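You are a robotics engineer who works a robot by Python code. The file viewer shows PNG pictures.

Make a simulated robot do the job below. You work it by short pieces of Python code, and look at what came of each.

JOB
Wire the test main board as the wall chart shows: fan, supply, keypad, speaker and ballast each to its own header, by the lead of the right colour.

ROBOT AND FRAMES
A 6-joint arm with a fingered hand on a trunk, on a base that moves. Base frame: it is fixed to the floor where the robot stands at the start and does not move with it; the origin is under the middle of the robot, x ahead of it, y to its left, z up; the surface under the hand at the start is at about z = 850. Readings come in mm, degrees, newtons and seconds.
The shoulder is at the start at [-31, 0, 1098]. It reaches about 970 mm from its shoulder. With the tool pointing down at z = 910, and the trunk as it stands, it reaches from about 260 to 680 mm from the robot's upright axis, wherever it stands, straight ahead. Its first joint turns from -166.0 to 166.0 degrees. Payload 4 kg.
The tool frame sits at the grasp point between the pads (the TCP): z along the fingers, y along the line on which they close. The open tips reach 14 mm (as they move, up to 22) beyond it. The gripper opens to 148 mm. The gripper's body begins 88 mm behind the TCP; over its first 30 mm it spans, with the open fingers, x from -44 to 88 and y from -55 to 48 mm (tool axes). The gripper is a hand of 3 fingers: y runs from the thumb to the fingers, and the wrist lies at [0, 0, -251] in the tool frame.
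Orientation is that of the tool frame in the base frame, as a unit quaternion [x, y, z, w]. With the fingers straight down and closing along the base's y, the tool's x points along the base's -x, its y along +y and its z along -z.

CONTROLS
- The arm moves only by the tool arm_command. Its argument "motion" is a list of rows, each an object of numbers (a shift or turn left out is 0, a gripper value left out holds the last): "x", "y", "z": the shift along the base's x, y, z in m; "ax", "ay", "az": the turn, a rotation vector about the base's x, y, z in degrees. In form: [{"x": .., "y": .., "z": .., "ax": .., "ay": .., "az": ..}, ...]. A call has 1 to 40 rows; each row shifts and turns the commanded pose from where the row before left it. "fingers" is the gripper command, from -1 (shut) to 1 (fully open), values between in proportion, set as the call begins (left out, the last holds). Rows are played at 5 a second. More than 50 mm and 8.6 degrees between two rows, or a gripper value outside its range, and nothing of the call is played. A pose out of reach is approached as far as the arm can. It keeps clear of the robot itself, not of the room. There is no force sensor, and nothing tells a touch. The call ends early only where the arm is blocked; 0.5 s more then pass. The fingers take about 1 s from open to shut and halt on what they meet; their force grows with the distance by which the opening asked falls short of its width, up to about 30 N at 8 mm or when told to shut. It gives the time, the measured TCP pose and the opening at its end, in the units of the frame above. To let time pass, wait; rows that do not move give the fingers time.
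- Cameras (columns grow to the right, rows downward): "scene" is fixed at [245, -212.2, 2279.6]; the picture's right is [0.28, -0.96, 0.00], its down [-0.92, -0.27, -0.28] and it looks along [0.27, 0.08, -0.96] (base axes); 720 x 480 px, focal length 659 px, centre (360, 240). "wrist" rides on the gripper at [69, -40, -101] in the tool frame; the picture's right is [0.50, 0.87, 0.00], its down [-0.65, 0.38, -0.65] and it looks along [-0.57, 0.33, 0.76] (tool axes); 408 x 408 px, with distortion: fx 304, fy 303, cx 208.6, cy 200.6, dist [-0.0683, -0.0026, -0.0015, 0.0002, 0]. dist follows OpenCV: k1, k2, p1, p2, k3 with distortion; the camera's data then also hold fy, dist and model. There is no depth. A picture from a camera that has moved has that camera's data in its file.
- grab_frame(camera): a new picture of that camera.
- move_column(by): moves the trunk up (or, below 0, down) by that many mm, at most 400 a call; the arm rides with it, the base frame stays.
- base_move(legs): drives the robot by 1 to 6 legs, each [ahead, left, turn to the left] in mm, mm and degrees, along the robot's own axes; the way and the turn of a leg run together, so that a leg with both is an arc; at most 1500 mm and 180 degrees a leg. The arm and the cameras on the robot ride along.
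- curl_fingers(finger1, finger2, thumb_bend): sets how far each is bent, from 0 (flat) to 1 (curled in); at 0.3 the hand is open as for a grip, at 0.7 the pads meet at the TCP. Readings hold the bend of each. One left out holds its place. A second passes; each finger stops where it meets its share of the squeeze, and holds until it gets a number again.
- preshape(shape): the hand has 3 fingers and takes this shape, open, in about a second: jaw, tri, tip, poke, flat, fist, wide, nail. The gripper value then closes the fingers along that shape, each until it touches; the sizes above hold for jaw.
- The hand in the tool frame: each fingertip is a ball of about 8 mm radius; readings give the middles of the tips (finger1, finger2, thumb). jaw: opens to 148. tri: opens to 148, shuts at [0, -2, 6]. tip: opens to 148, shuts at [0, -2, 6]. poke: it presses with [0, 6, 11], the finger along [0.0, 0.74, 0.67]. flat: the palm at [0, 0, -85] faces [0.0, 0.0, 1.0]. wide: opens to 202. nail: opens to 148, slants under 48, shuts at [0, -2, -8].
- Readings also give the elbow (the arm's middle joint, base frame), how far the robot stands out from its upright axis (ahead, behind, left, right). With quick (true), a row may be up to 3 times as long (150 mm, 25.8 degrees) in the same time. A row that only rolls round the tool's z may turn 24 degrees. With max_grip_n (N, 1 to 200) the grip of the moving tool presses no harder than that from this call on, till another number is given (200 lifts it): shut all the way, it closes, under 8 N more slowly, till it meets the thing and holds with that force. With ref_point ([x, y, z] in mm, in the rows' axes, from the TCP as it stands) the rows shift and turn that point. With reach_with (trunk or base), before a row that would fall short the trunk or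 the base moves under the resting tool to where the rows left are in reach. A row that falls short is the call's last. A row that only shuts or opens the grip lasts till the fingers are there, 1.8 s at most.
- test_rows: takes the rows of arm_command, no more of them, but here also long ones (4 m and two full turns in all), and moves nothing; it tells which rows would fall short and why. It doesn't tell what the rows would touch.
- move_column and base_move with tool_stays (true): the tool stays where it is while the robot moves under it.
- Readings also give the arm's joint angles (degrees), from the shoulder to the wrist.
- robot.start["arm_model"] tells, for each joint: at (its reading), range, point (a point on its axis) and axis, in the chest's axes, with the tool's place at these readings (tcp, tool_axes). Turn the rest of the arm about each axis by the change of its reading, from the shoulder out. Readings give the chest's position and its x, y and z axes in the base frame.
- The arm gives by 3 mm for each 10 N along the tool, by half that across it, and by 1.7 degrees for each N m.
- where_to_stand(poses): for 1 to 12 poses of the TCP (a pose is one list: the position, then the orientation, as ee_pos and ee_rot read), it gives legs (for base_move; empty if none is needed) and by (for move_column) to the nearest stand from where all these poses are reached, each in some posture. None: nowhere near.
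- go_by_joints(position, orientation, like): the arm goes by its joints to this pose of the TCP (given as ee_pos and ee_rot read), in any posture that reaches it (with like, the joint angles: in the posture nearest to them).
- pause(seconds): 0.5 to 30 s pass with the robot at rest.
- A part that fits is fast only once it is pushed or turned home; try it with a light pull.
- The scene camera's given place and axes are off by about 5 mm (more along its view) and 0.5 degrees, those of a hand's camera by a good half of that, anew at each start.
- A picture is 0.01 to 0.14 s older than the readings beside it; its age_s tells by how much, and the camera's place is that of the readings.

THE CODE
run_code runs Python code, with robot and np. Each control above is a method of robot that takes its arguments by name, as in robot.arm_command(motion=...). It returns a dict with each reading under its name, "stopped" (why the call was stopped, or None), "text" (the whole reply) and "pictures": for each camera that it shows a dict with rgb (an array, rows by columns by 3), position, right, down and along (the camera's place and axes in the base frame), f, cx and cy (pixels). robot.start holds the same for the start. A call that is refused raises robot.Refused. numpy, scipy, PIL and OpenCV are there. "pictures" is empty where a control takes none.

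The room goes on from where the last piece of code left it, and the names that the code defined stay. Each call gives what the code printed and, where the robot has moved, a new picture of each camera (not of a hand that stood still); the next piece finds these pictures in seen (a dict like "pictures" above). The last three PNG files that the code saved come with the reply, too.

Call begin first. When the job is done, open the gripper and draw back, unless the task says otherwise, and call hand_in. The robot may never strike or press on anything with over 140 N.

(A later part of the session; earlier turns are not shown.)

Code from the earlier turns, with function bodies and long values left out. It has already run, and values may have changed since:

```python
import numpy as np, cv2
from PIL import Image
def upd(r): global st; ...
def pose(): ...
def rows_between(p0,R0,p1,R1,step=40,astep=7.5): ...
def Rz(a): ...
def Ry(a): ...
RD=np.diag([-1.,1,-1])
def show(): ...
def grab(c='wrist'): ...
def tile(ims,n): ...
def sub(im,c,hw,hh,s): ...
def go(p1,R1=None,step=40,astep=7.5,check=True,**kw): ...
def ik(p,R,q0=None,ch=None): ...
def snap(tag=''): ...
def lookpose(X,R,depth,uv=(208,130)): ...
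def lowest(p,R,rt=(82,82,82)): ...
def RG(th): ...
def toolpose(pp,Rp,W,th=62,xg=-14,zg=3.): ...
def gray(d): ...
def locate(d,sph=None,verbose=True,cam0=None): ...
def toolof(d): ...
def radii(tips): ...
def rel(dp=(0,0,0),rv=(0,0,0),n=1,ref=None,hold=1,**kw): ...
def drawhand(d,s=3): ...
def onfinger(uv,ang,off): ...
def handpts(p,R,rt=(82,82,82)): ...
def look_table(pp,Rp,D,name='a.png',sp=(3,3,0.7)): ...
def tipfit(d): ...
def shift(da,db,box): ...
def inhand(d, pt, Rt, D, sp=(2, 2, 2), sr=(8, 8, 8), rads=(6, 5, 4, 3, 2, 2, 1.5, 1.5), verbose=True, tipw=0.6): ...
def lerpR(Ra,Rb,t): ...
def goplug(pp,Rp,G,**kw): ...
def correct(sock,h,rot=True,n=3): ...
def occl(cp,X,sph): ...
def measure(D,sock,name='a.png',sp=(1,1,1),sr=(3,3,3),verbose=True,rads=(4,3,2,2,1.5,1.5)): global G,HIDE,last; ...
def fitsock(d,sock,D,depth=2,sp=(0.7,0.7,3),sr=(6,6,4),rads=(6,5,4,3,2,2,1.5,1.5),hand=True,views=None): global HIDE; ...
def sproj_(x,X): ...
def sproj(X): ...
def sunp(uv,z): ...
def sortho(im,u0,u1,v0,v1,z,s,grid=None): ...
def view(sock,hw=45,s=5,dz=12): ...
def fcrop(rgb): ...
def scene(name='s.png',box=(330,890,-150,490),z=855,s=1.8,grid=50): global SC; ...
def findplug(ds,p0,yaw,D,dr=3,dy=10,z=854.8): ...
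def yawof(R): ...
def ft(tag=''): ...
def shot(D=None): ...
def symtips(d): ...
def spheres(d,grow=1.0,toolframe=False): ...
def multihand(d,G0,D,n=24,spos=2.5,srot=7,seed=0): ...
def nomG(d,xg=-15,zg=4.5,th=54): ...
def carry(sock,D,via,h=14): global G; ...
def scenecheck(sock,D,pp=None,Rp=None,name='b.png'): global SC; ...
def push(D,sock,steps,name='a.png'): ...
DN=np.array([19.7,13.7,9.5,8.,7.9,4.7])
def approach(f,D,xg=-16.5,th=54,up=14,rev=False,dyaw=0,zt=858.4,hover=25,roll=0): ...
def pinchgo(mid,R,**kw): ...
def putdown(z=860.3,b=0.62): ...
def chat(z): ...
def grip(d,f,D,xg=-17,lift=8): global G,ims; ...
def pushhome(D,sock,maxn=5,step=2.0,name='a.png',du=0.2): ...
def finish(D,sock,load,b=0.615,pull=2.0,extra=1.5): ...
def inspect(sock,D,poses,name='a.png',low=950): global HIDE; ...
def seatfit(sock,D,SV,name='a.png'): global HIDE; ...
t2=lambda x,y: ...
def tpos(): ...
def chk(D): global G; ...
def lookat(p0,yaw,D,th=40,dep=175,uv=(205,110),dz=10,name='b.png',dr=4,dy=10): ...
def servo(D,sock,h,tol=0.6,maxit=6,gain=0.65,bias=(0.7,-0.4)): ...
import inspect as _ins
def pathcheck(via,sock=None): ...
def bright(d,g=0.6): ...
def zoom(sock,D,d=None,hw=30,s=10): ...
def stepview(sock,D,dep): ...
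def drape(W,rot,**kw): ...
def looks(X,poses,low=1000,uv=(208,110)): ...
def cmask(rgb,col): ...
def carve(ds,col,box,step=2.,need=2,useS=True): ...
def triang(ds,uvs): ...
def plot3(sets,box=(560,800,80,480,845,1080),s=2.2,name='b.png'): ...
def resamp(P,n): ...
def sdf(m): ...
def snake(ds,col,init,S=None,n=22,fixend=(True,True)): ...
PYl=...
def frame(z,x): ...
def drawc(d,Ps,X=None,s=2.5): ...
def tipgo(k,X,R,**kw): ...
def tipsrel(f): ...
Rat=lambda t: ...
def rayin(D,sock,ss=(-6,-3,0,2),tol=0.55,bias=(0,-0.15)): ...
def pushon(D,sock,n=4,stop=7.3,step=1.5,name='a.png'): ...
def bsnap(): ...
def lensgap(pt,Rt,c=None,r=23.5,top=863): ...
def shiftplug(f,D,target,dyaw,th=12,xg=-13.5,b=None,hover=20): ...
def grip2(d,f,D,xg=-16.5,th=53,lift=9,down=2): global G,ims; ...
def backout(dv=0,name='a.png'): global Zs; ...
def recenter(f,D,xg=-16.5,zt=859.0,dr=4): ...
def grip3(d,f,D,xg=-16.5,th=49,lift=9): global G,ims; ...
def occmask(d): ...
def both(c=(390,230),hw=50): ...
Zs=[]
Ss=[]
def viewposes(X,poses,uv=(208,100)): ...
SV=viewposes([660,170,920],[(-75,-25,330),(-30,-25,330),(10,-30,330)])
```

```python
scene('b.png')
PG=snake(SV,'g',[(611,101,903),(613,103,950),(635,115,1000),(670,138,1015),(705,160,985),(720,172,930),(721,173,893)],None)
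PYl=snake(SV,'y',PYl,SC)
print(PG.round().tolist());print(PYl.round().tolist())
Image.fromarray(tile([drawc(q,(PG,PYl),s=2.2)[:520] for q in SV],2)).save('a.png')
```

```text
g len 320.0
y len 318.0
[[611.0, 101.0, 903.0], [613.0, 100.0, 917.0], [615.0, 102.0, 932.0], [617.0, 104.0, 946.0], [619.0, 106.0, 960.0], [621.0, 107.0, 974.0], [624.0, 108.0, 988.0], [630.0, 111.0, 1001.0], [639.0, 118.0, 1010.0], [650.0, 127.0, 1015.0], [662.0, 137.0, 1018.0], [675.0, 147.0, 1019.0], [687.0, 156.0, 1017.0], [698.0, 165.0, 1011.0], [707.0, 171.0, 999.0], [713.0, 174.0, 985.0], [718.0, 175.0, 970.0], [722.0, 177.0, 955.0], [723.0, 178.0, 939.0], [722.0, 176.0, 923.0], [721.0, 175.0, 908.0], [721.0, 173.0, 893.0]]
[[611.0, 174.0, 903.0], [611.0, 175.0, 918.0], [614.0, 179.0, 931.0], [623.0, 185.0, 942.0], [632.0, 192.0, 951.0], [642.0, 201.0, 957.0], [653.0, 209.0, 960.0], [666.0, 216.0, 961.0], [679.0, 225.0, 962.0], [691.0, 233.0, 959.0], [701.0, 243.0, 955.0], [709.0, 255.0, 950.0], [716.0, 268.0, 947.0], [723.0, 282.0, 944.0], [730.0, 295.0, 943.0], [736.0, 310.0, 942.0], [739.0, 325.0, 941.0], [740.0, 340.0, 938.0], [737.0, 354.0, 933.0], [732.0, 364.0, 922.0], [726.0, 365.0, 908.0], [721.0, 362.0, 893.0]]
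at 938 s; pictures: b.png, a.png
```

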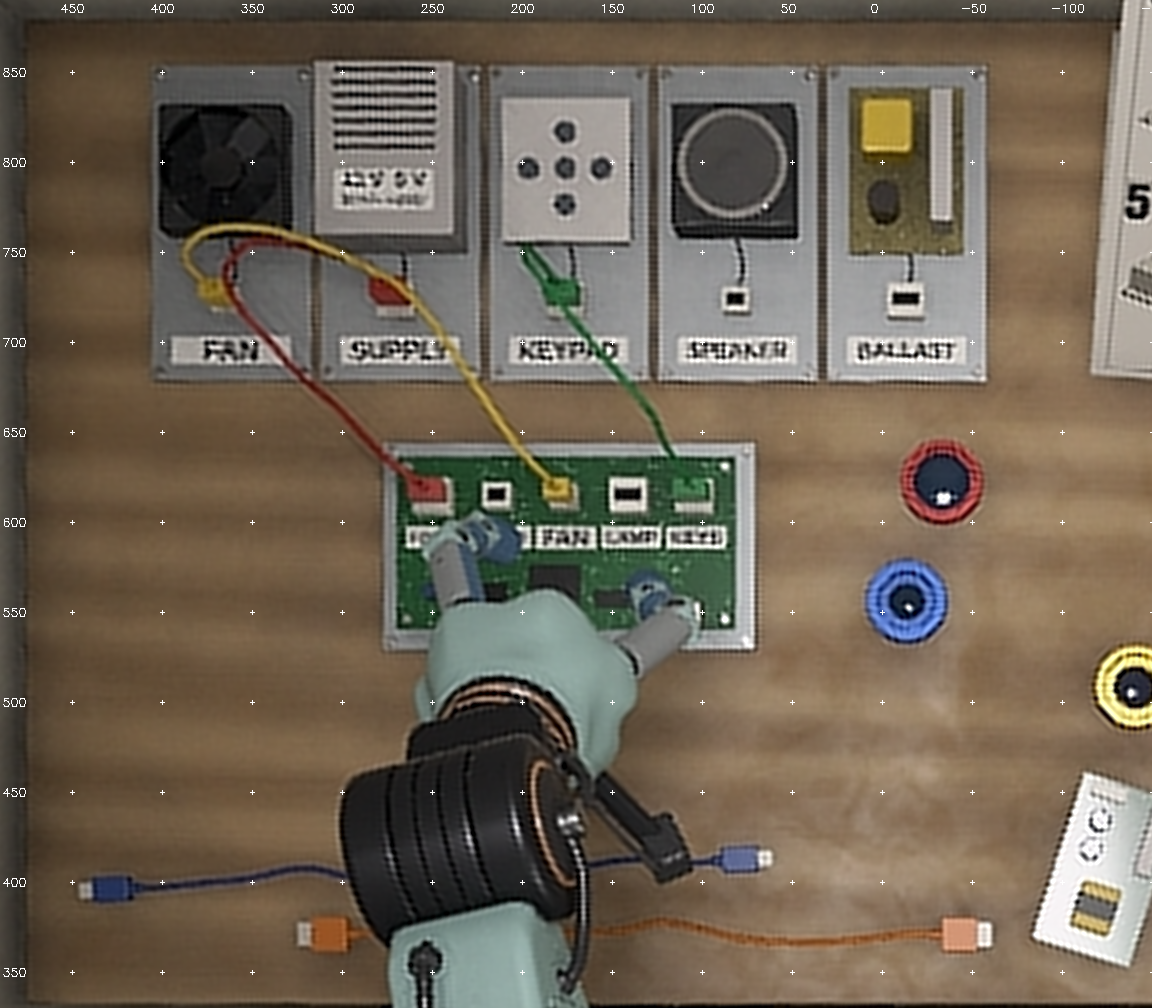

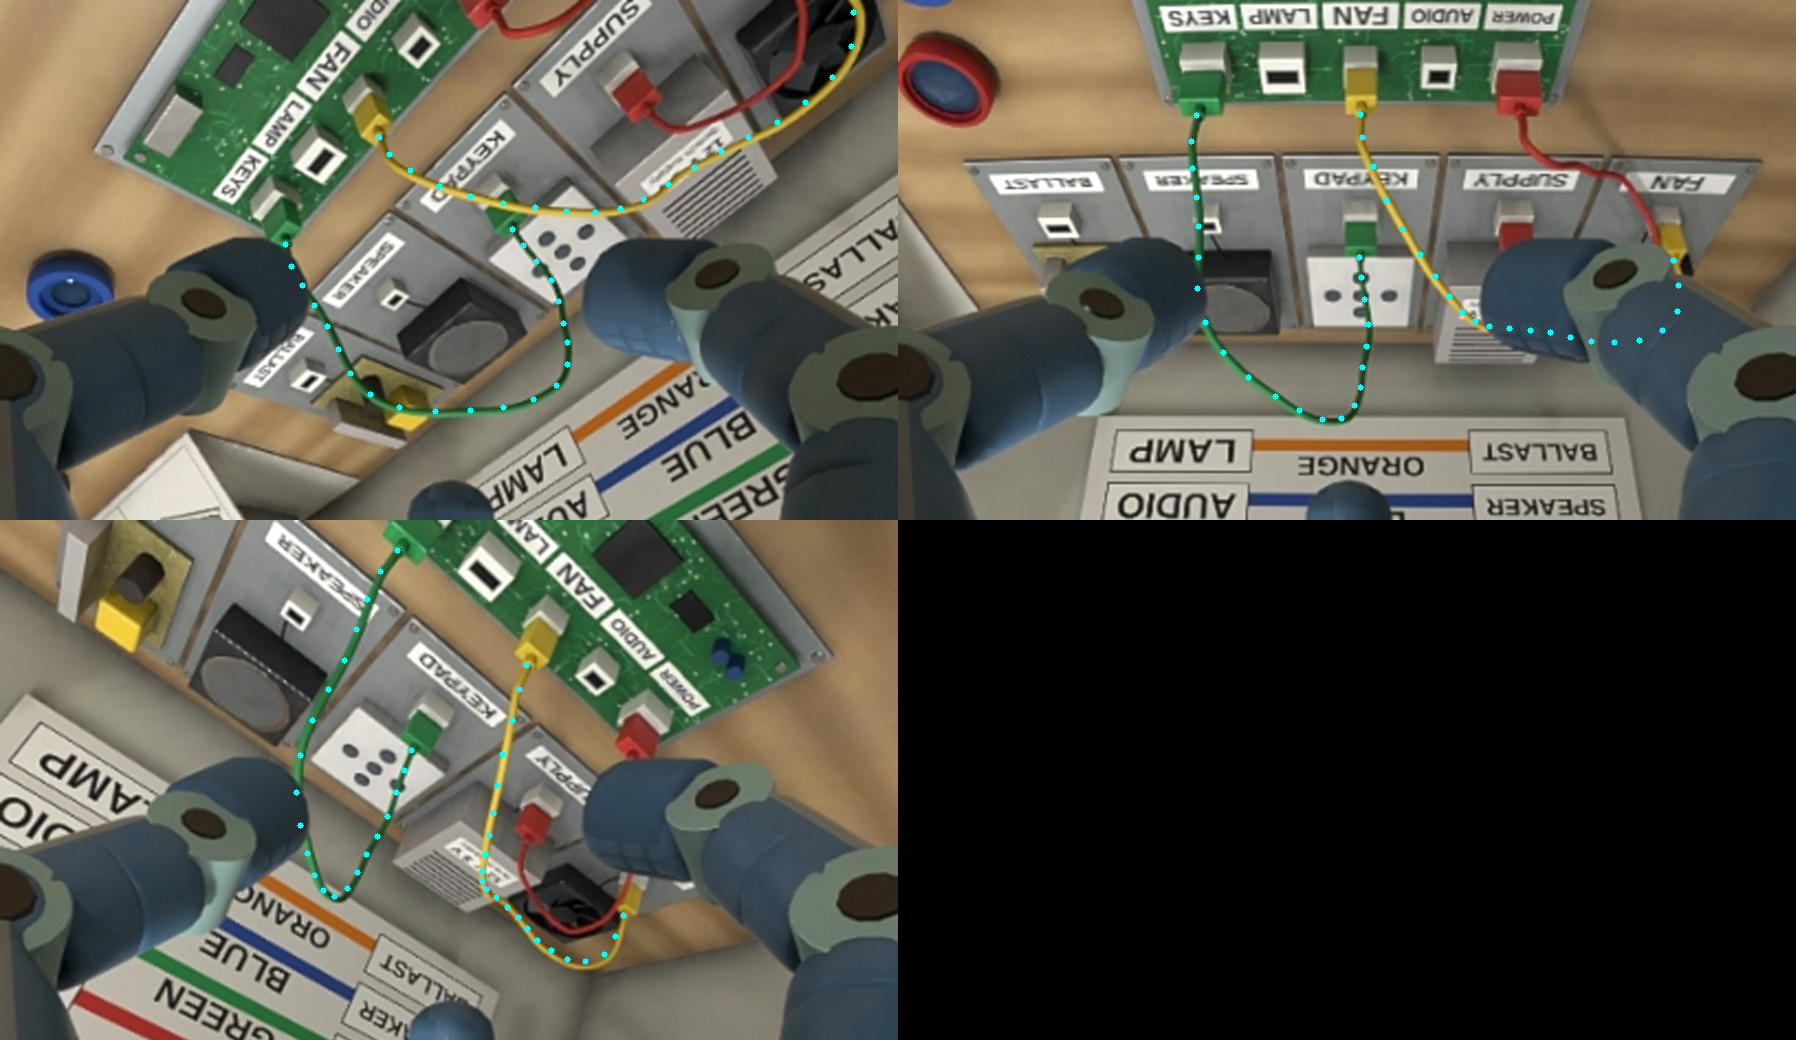

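```python
OCC=[]
P=np.array([396,439,854.8]);yw=92
pt,Rt=toolpose(P,Rz(yw),DN[1],49,-17);print(pt,np.round(lowest(pt,Rt,(21,21,21))),ik(pt,Rt,[0,13,0,114,62,65,44]))
R=Rz(yw)@RG(40);p=lookpose([P[0],P[1],855]-Rz(yw)[:,0]*5,R,175,(205,110))+[0,0,10];print(p,lowest(p,R,(24,24,24)),ik(p,R,[0,13,0,114,62,65,44]))
upd(robot.arm_command(motion=[{}]*3,fingers=-0.55))
go([470,270,1060],Rz(150)@RG(-10))
p0,R0=pose();rows=rows_between(p0,R0,[420,390,1000],R)+rows_between(np.array([420,390,1000.]),R,p,R)+rows_between(p,R,pt+[0,0,5],Rt);print(robot.test_rows(motion=rows)['text'])
```

```text
[396.6 423.1 868.2] [848. 449. 487.] (array([-24. ,   5.8,   0. , 124.7,  71. ,  42.6,  53.6]), np.float64(4.4449357776210546e-13))
[395.  388.6 911.7] (np.float64(891.4199383043983), np.float64(418.8164925065667), np.float64(485.24817754954756)) (array([-24.3,  -2.3,   0. , 121.2,  48.4,  44.6,  77. ]), np.float64(2.208172164241631e-13))
every row is in reach
fingertips at the last pose, as now bent (base frame): [[569.0, 167.0, 860.0], [531.0, 186.0, 860.0], [560.0, 197.0, 887.0]]
at 943 s; pictures: scene, wrist
```

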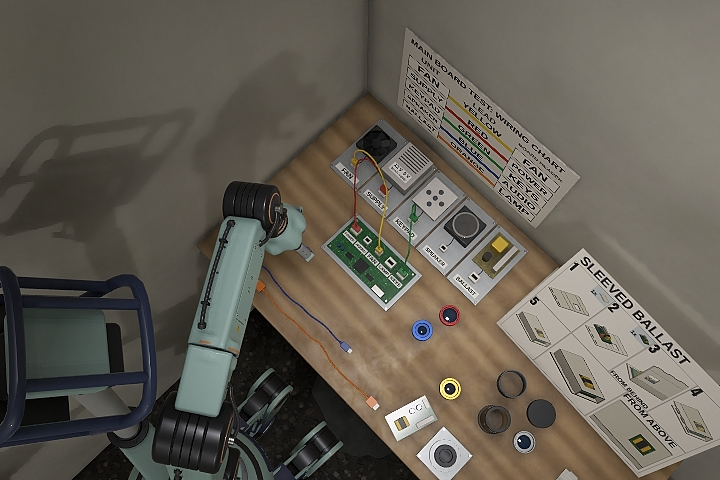

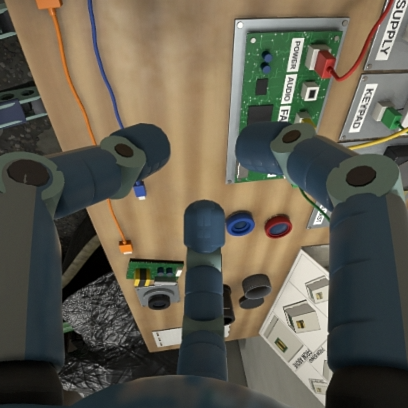

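```python
go([420,390,1000],R)
d,f=lookat([396,439],92,DN)
assert f[3]>40
d,f=approach(f,DN,xg=-17.5,th=50,zt=860);show()
```

```text
look [395.  388.6 911.7] [891. 419. 485.] (array([-24.3,  -2.3,   0. , 121.2,  48.4,  44.5,  77. ]), np.float64(1.808060103725057e-13))
found [393.9 438.1 854.3] [93.2 -0.2  1.2] score 66
grasp [394.8 421.3 867.8] [846. 448. 487.] (array([-21.4,   7.4,   0. , 126. ,  77.1,  47.6,  44.9]), np.float64(4.142800731376849e-13))
fit: n 47 score 38.2 med 0.17 sd [0.42, 0.39, 0.64, 0.86, 0.95, 0.91]
plug [396.  437.7 854.5] 93.6 tips [[-18.7, -16.8, 17.8], [-18.1, 21.6, 18.1]] z 872.4 move [ 2.3  1.1 -8.4]
fit: n 50 score 39.5 med 0.21 sd [0.42, 0.38, 0.61, 0.82, 0.93, 0.94]
plug [394.2 437.9 854.5] 93.0 tips [[-18.0, -18.0, 12.0], [-17.9, 20.4, 12.3]] z 866.5 move [ 1.2  0.6 -6.5]
fit: n 57 score 45.5 med 0.17 sd [0.42, 0.36, 0.56, 0.79, 0.79, 0.83]
plug [394.9 438.4 854.2] 93.5 tips [[-17.7, -19.6, 5.4], [-17.2, 18.8, 5.5]] z 859.5 move [-0.4 -0.1  0.5]
pos [396.6 423.8 871.8] x [0.998, 0.058, -0.004] y [0.034, -0.641, -0.767] z [-0.048, 0.765, -0.642] w 27.0 bend [0.63, 0.63, 0.63]
  q [-23.2, 6.4, 0.0, 124.0, 70.7, 44.9, 52.6] out [424.0, 317.0, 366.0, 260.0] elbow [ 193.1  117.3 1279.2]
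at 952 s; pictures: scene, wrist, b.png, a.png
```

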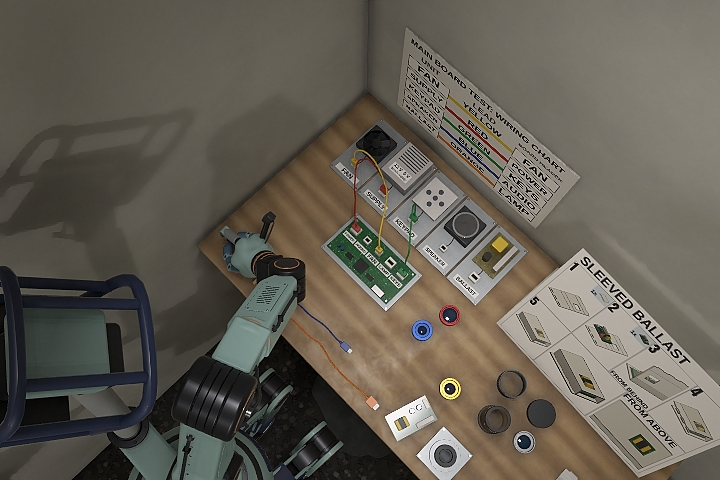

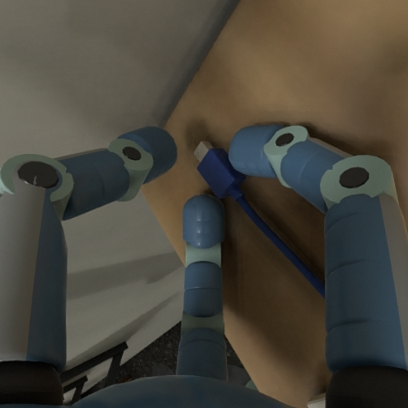

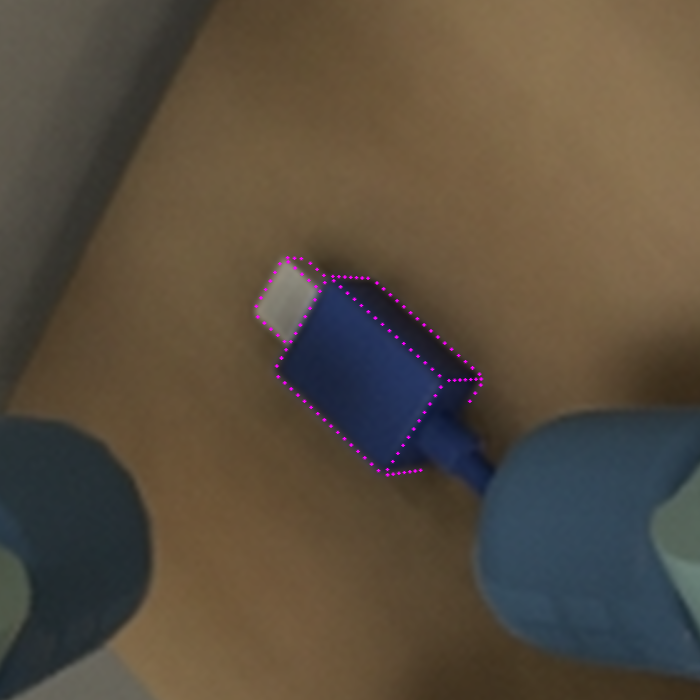

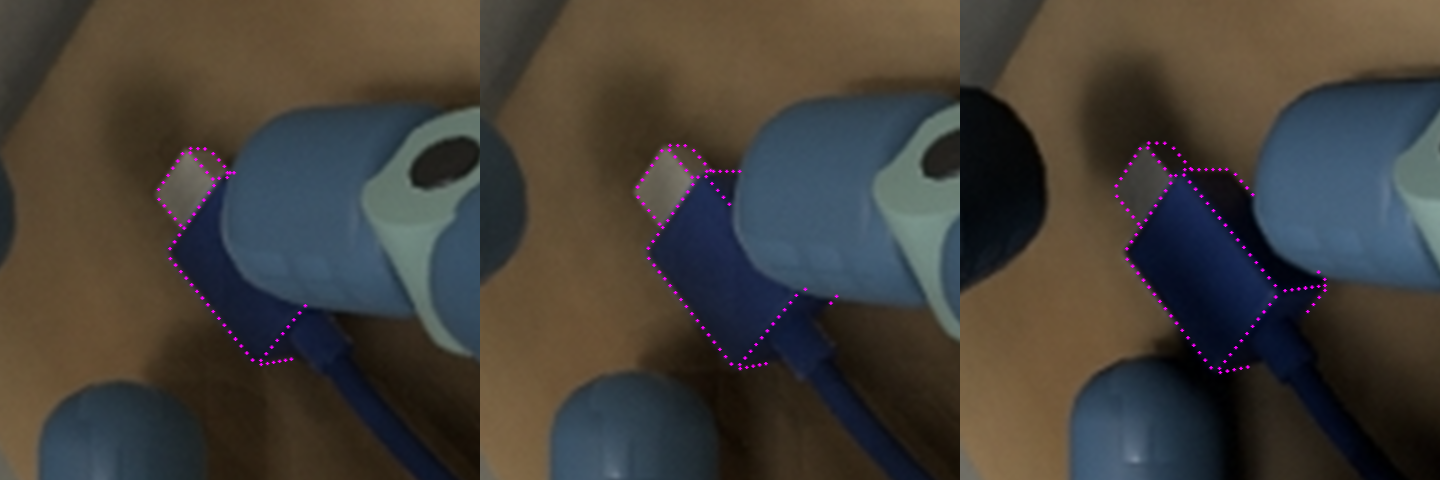

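```python
exec(_ins.getsource(grip3).replace("def grip3(d,f,D,xg=-16.5,th=49,lift=9):","def grip3(d,f,D,xg=-16.5,th=49,lift=9):\n    global DCUR;DCUR=D"))
exec(_ins.getsource(tipsrel).replace("DW","DCUR"))
g=grip3(d,f,DN,xg=-17,th=50)
```

```text
near tips [[14.8, 9.0, 5.8], [-15.0, 8.8, 5.8]] sep 29.8 [0.65, 0.65, 0.63] z 871.8
    plug [394.9 438.4 854.1] [93.5 -0.6  0.9] [[-16.4, -14.9, 6.9], [-16.2, 14.9, 6.7]] 32
down tips [[15.3, 7.9, 5.7], [-16.6, 8.3, 6.4]] sep 31.9 [0.65, 0.65, 0.63] z 868.7
    plug [394.9 438.7 854. ] [93.7 -0.7  1.2] [[-16.1, -15.5, 5.3], [-15.7, 16.4, 4.0]] 36
medium tips [[14.8, 4.7, 9.0], [-10.9, 3.9, 8.3]] sep 25.7 [0.65, 0.67, 0.63] z 868.5
up tips [[14.8, 4.7, 9.0], [-10.9, 3.9, 8.3]] sep 25.7 [0.65, 0.67, 0.63] z 876.2
full tips [[13.3, 3.9, 6.6], [-12.2, 3.5, 7.0]] sep 25.5 [0.67, 0.67, 0.63] z 876.1
fit: n 35 score 31.0 med 0.09 sd [0.68, 0.28, 1.16, 1.6, 1.68, 1.6]
in hand: tips [[-17.8, -12.8, 6.1], [-16.1, 12.6, 4.3], [-1.3, 0.6, 23.7]] theta 49.9 x_t [-0.044, -0.997, 0.071]
at 957 s; pictures: scene, wrist, a.png
```

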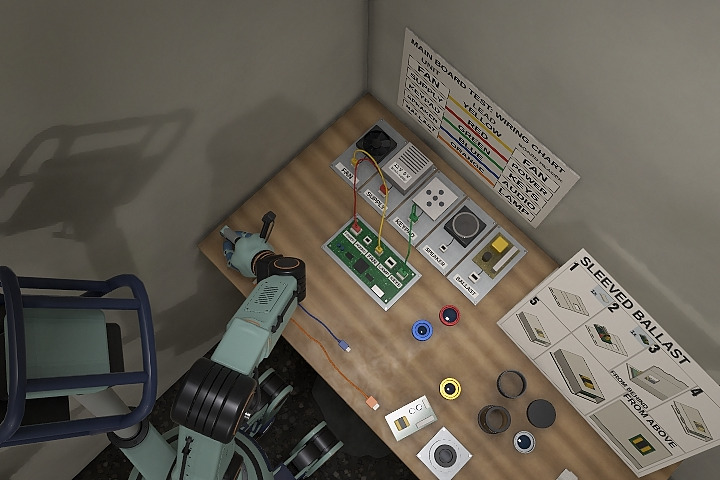

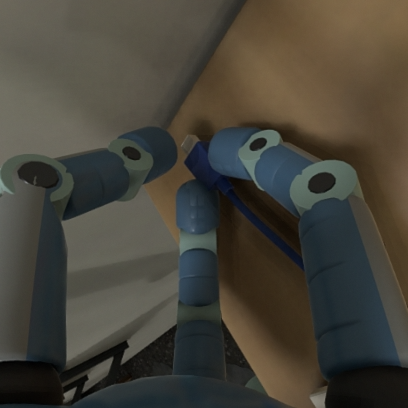

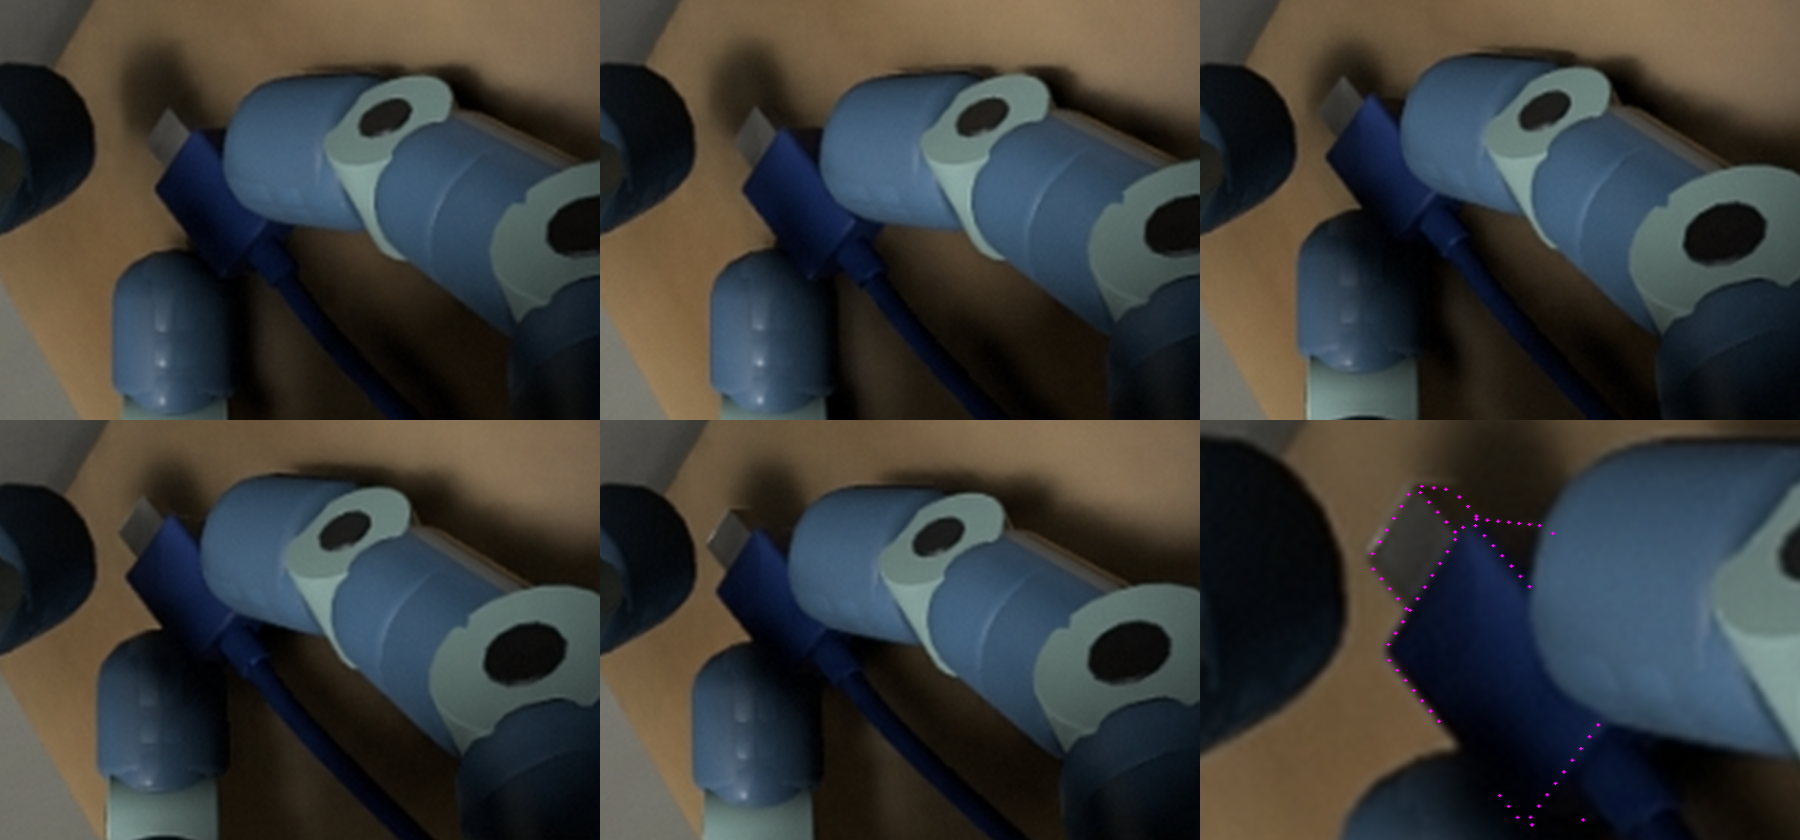

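```python
via=[(0,[400,435,890]),(0.3,[450,385,930]),(0.6,[510,305,950]),(1,[565,215,935]),(1,[590,210,905])]
pathcheck(via,'AUDIO')
carry('AUDIO',DN,via)
```

```text
0 [400 435 890] [-22.0, 3.0, 0.0, 122.0, 66.0, 48.0, 59.0] 0.0 [881. 443. 494.]
0.3 [450 385 930] [-25.0, -0.0, 0.0, 107.0, 28.0, 51.0, 66.0] 0.0 [925. 400. 514.]
0.6 [510 305 950] [-24.0, -3.0, 0.0, 103.0, 3.0, 49.0, 53.0] 0.0 [952. 369. 551.]
1 [565 215 935] [-20.0, -9.0, 0.0, 121.0, -37.0, 19.0, 46.0] 0.0 [927. 293. 575.]
1 [590 210 905] [-18.0, -3.0, 0.0, 120.0, -40.0, 15.0, 48.0] 0.0 [897. 288. 600.]
1 [611. 210. 877.] [-16.0, 2.0, 0.0, 118.0, -48.0, 11.0, 56.0] 0.0 [869. 288. 621.]
fit: n 43 score 31.0 med 0.22 sd [0.6, 0.26, 1.06, 1.36, 1.85, 1.96]
in hand: tips [[-17.9, -12.4, 6.5], [-16.5, 12.0, 3.7], [-1.5, 2.0, 23.4]] theta 50.2 x_t [-0.039, -0.992, 0.124]
 tips [[13.3, 3.9, 6.6], [-11.3, 3.4, 6.8]] sep 24.6 [0.67, 0.67, 0.63] z 926.0
locate: n 118 in 112 med 0.1 corr [0.56, -0.7, -0.17, -0.04, -0.02, 0.03] sd [0.06, 0.06, 0.09]
fit: n 45 score 32.2 med 0.25 sd [0.53, 0.24, 0.94, 1.32, 1.63, 1.78]
in hand: tips [[-17.8, -12.4, 6.2], [-16.5, 12.0, 3.5], [-1.6, 2.0, 23.3]] theta 50.7 x_t [-0.035, -0.992, 0.12]
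nose-socket [0.42, 0.02, 12.76] turn [-0.3, 0.8, 0.2] score 32 nloc 112 tool [599.0, 207.8, 917.6] G [-0.4, -3.5, 22.9]
[-15.3, -0.2, 0.0, 116.8, -30.8, 12.4, 35.9]
at 968 s; pictures: scene, wrist, a.png
```

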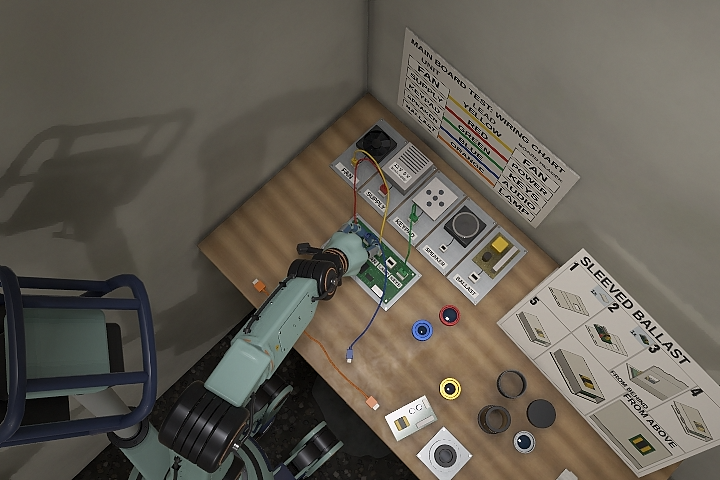

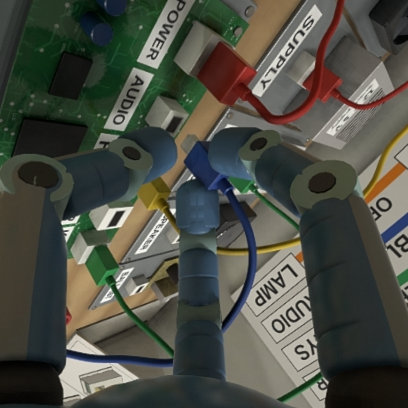

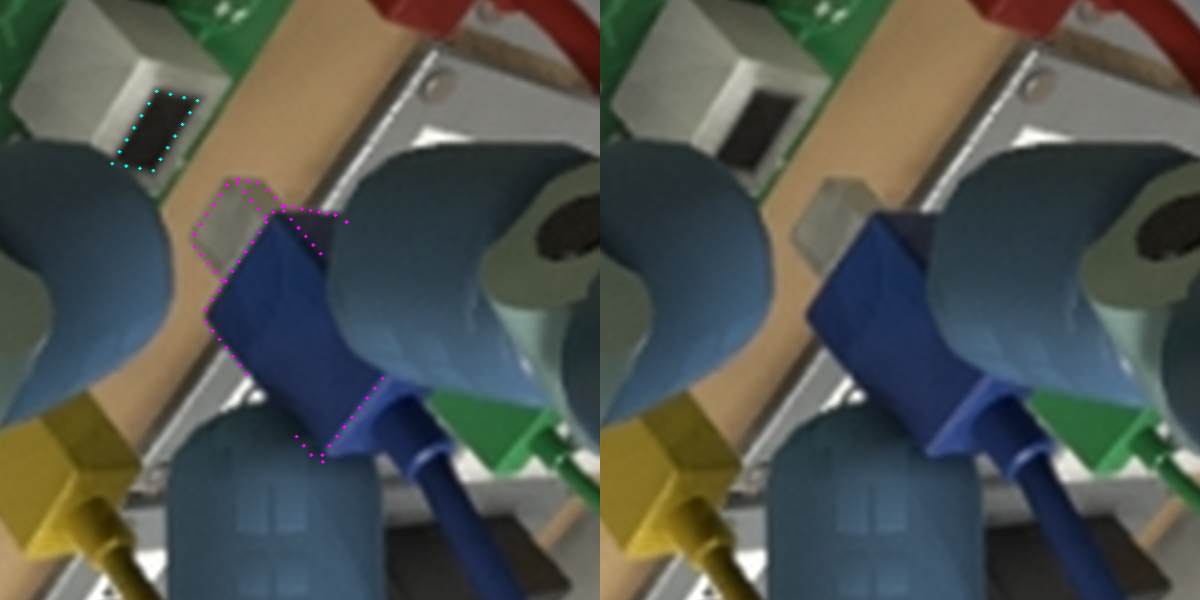

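```python
correct('AUDIO',7,n=3);measure(DN,'AUDIO',None,verbose=False,sr=(2,2,2),sp=(.6,.6,.6))
Zs=rayin(DN,'AUDIO',(-5,0.5),tol=0.6,bias=(0.2,-0.1));z_start=last['p'][2]
for dp in ([0.9,-0.5,-1.0],):
    rel(dp,n=2,hold=2);measure(DN,'AUDIO',None,verbose=False,sr=(2,2,2),sp=(.5,.5,.5));Zs.append(zoom('AUDIO',DN));ft()
Image.fromarray(tile(Zs,3)).save('a.png')
```

```text
nose-socket [0.16, 0.33, 6.99] turn [0.0, 0.4, -0.3] score 32 nloc 118 tool [599.1, 208.2, 912.0] G [-0.4, -3.5, 22.9]
nose-socket [-2.81, 0.62, 4.54] turn [0.1, 0.4, -0.3] score 30 nloc 111 tool [596.1, 208.4, 909.5] G [-0.4, -3.5, 22.9]
nose-socket [-3.6, 1.39, 3.45] turn [-0.1, 0.2, -0.3] score 31 nloc 104 tool [595.4, 209.1, 908.4] G [-0.3, -3.5, 22.9]
 s -5 ray [ 0.7 -0.4 -0.6]
nose-socket [-1.12, -1.22, -0.11] turn [0.3, 0.3, -0.3] score 27 nloc 100 tool [597.9, 206.7, 904.8] G [-0.4, -3.5, 22.8]
nose-socket [1.5, 0.02, -0.3] turn [0.3, 0.5, -0.4] score 26 nloc 100 tool [600.4, 207.9, 904.6] G [-0.4, -3.5, 22.9]
 s 0.5 ray [ 0.7 -0.4 -0.6]
nose-socket [1.62, 0.04, -0.19] turn [0.2, 0.9, -0.7] score 27 nloc 104 tool [600.5, 207.8, 904.7] G [-0.4, -3.5, 22.9]
 tips [[13.3, 3.9, 6.6], [-11.3, 3.4, 6.8]] sep 24.6 [0.67, 0.67, 0.63] z 905.4
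at 973 s; pictures: scene, wrist, a.png
```

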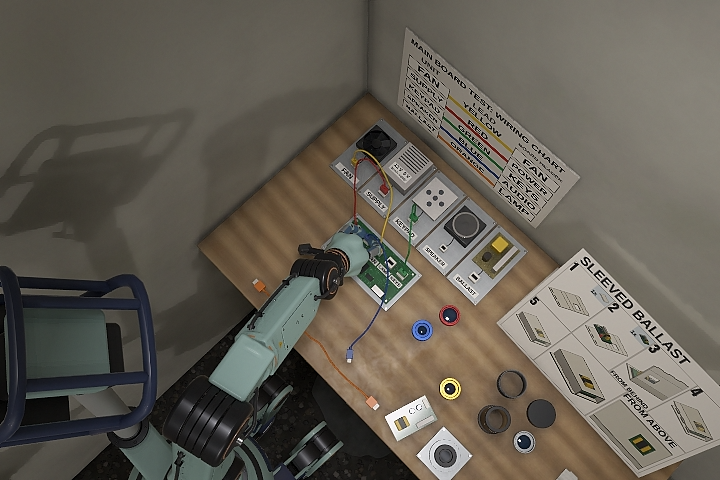

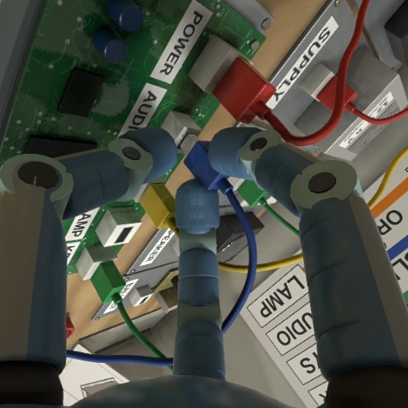

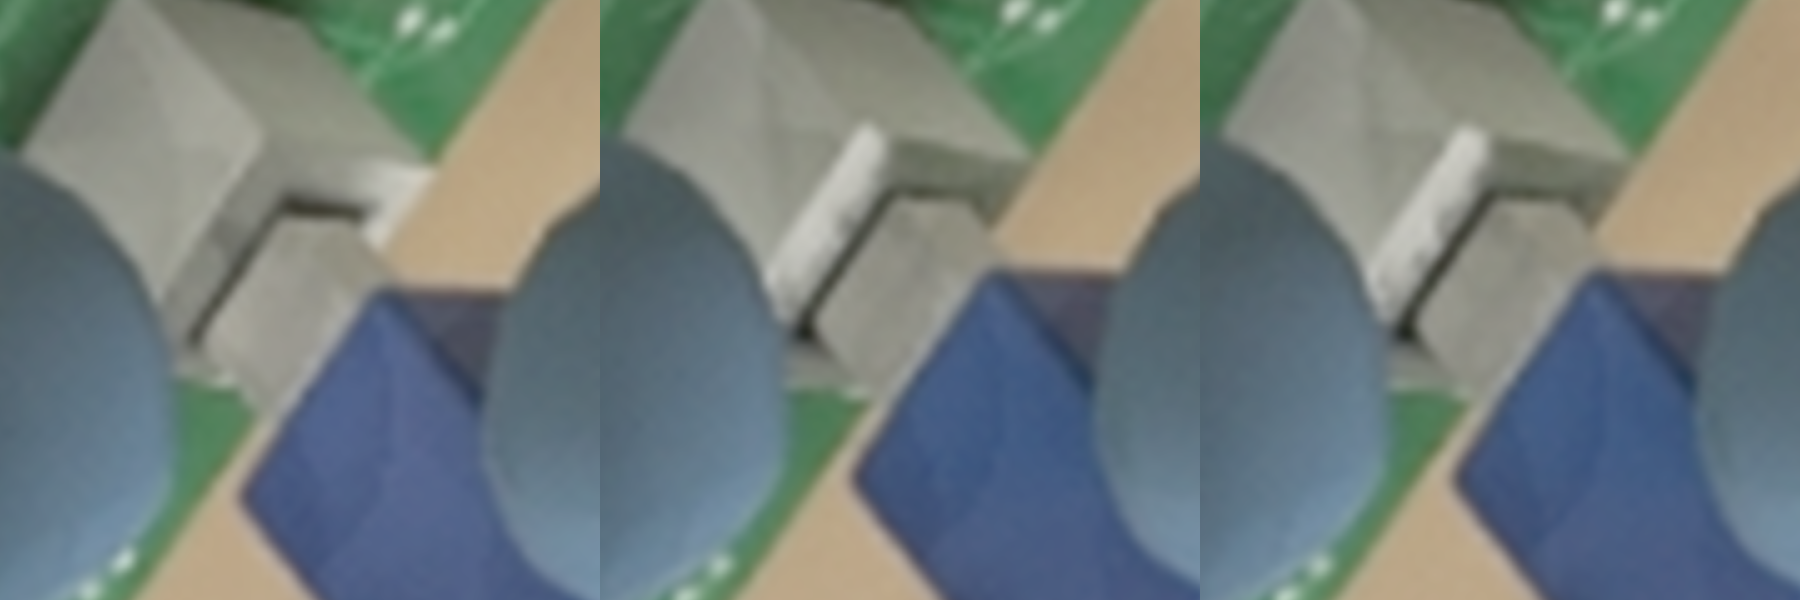

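```python
Zs=[]
for dp in ([0.3,-0.6,-1.5],[0.3,-0.2,-1.5],[0.2,0,-1.5]):
    rel(dp,n=2,hold=2);measure(DN,'AUDIO',None,verbose=False,sr=(1.5,1.5,1.5),sp=(.5,.5,.5));Zs.append(zoom('AUDIO',DN));ft()
Image.fromarray(tile(Zs,3)).save('a.png')
```

```text
nose-socket [2.51, -0.39, -1.56] turn [0.1, 1.1, -0.6] score 24 nloc 96 tool [600.9, 207.2, 903.0] G [-0.2, -2.9, 22.9]
 tips [[13.3, 3.9, 6.6], [-11.3, 3.4, 6.8]] sep 24.6 [0.67, 0.67, 0.63] z 902.1
nose-socket [2.5, -0.58, -1.89] turn [-0.1, 1.6, -0.2] score 23 nloc 93 tool [600.5, 207.1, 902.3] G [-0.3, -2.4, 22.8]
 tips [[13.4, 4.7, 7.8], [-11.3, 3.4, 6.8]] sep 24.8 [0.67, 0.67, 0.63] z 902.6
nose-socket [2.6, -1.01, -2.27] turn [-0.8, 1.7, 0.3] score 22 nloc 100 tool [600.1, 206.5, 901.5] G [-0.3, -1.9, 22.8]
 tips [[13.4, 4.7, 7.8], [-12.3, 3.7, 7.0]] sep 25.7 [0.66, 0.67, 0.63] z 901.2
at 976 s; pictures: scene, wrist, a.png
```

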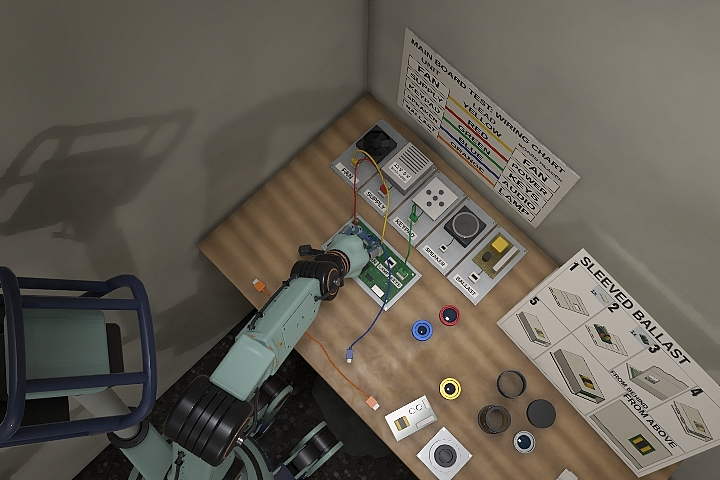

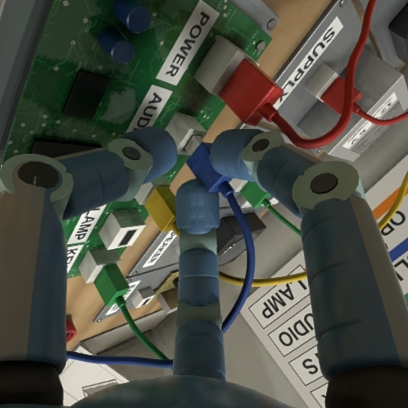

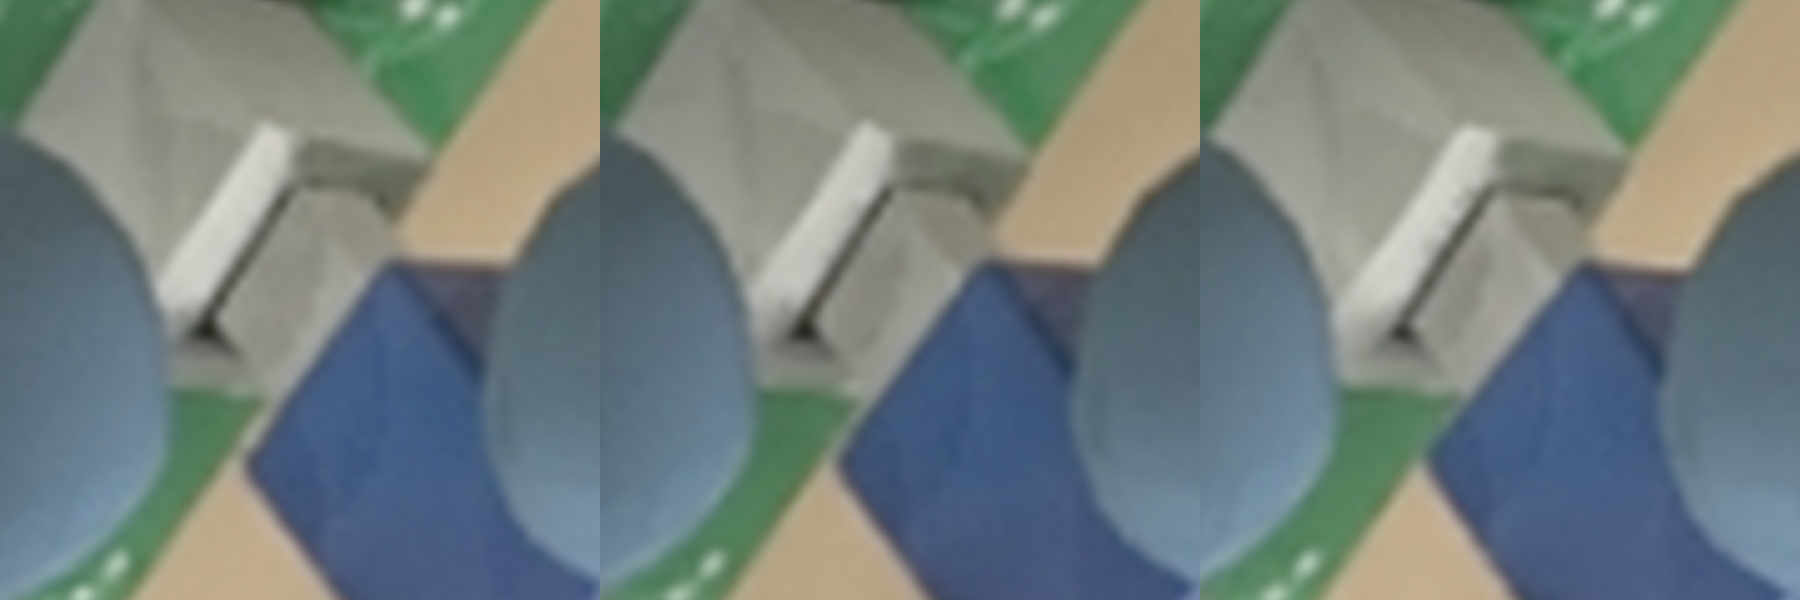

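```python
import inspect as _insp
tot=5.5+pushon(DN,'AUDIO',5,stop=7.6);print(tot,z_start-last['p'][2])
```

```text
nose-socket [3.35, -1.11, -2.82] turn [-1.7, 0.5, 0.2] score 23 nloc 93 tool [601.2, 207.1, 900.7] G [-1.0, -1.9, 22.3]
    tips [[11.6, 5.0, 7.6], [-12.3, 3.7, 7.0]] sep 23.9 [0.67, 0.67, 0.63] z 900.9
nose-socket [3.32, -0.88, -4.02] turn [0.1, -2.0, 0.6] score 23 nloc 102 tool [602.1, 208.1, 898.9] G [-1.5, -2.0, 21.5]
    tips [[12.8, 5.9, 7.3], [-12.3, 3.7, 7.0]] sep 25.2 [0.66, 0.67, 0.63] z 898.1
nose-socket [3.16, -1.38, -4.48] turn [-0.1, -2.7, 1.3] score 27 nloc 94 tool [601.7, 207.1, 898.3] G [-1.1, -1.7, 21.6]
    tips [[12.8, 5.9, 7.3], [-12.3, 3.7, 7.0]] sep 25.2 [0.66, 0.67, 0.63] z 898.2
nose-socket [3.42, -1.3, -5.64] turn [0.3, -3.8, 1.8] score 27 nloc 96 tool [602.0, 207.3, 896.8] G [-1.2, -1.4, 21.4]
    tips [[12.8, 5.9, 7.3], [-12.1, 3.3, 5.7]] sep 25.1 [0.66, 0.67, 0.63] z 897.5
nose-socket [2.75, -1.29, -7.1] turn [-0.2, -3.2, 2.5] score 11 nloc 95 tool [601.0, 207.0, 895.1] G [-0.9, -1.0, 21.5]
    tips [[12.8, 5.9, 7.3], [-12.1, 3.3, 5.7]] sep 25.1 [0.66, 0.67, 0.63] z 894.6
13.0 9.495619812852055
at 981 s; pictures: scene, wrist, a.png
```

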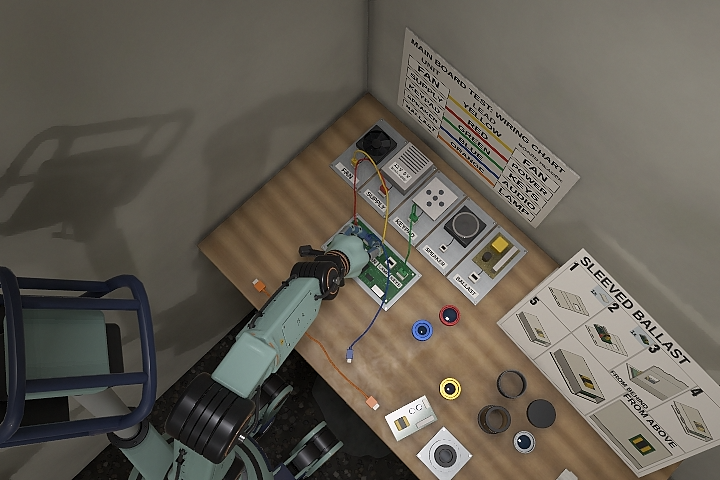

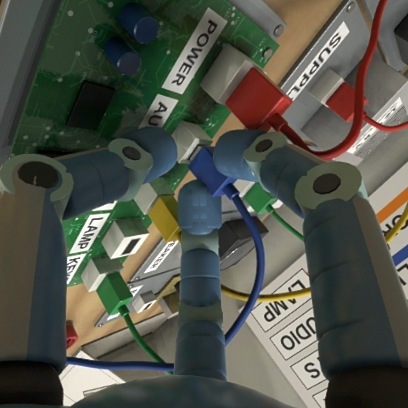

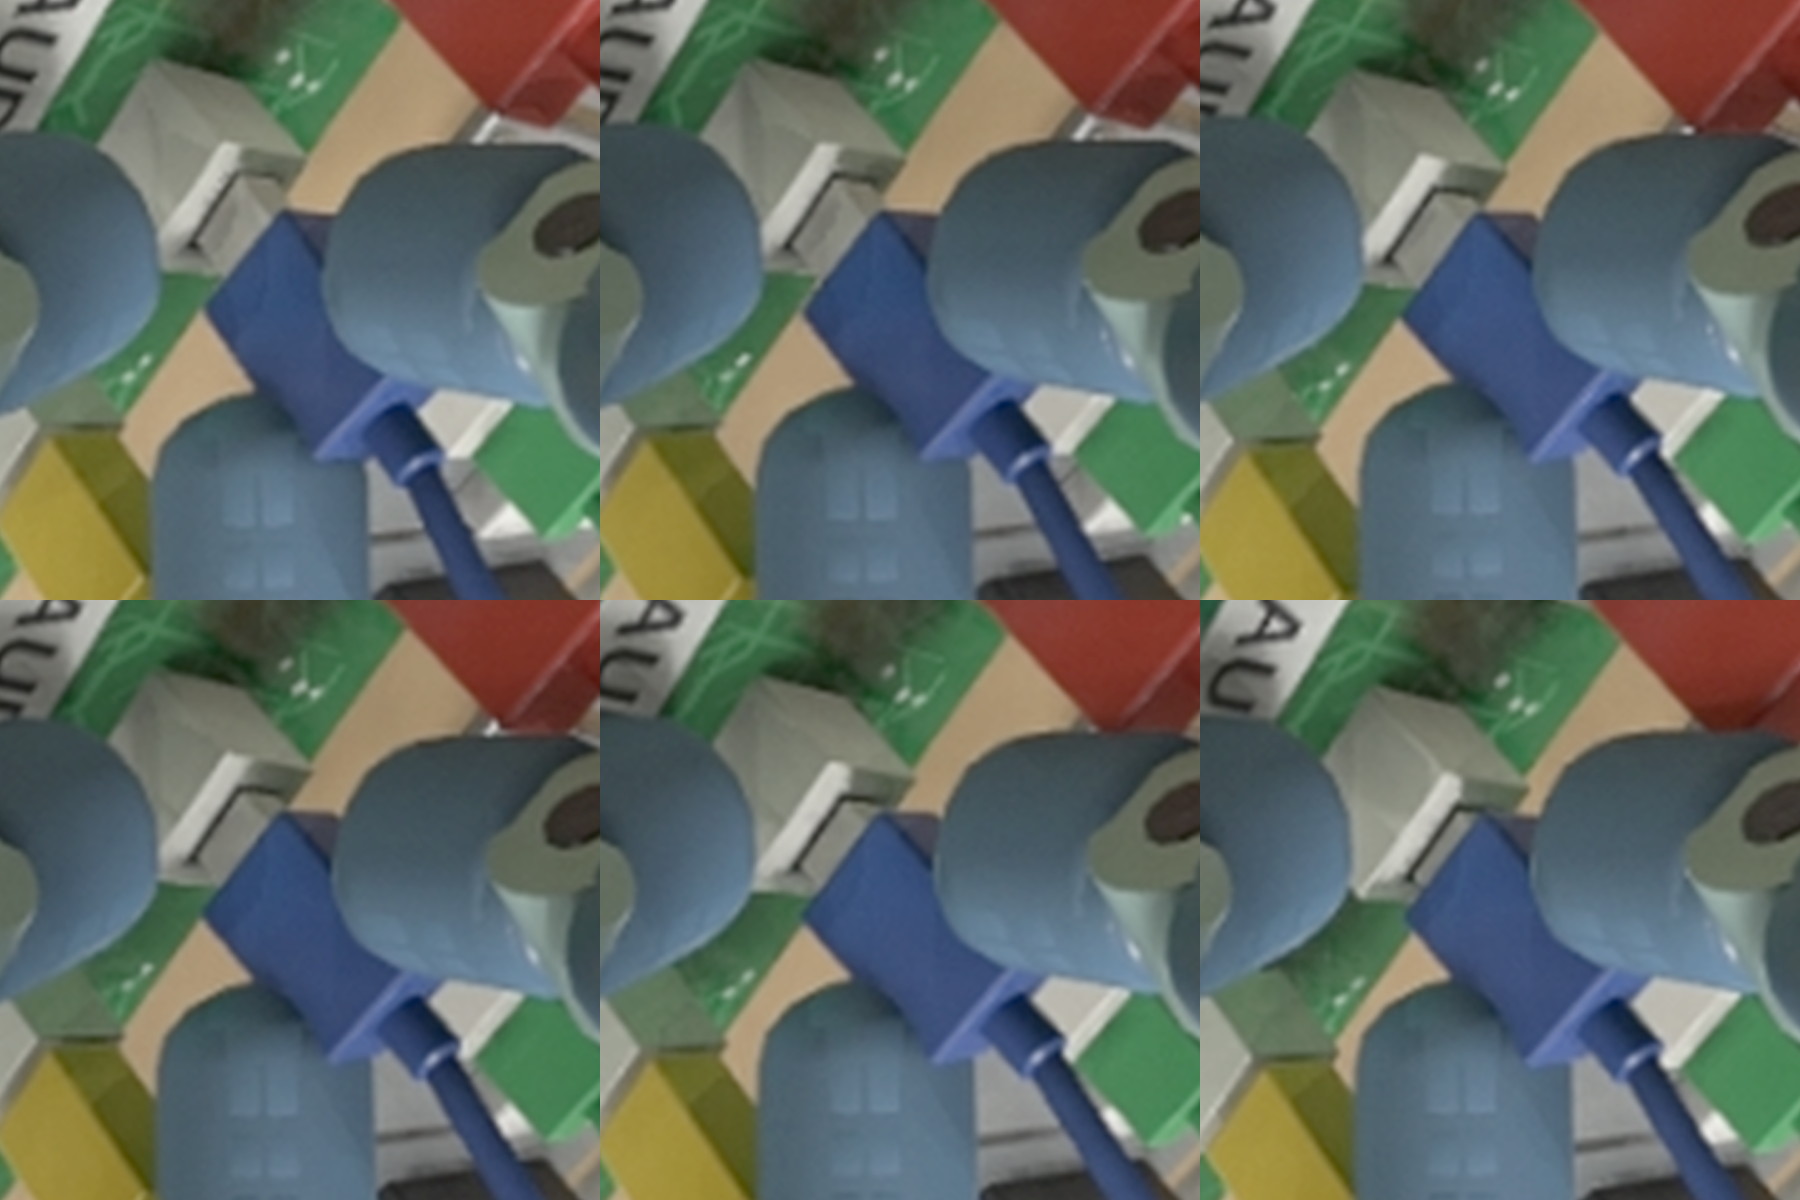

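```python
tot+=pushon(DN,'AUDIO',1,stop=12);print(tot,z_start-last['p'][2])
```

```text
nose-socket [2.21, -1.04, -8.8] turn [-0.2, -2.9, 2.9] score 11 nloc 89 tool [600.3, 207.1, 893.5] G [-0.8, -1.0, 21.6]
    tips [[12.8, 5.9, 7.3], [-11.9, 5.0, 6.0]] sep 24.8 [0.66, 0.67, 0.63] z 895.2
14.5 11.127570361831772
at 982 s; pictures: scene, wrist, a.png
```

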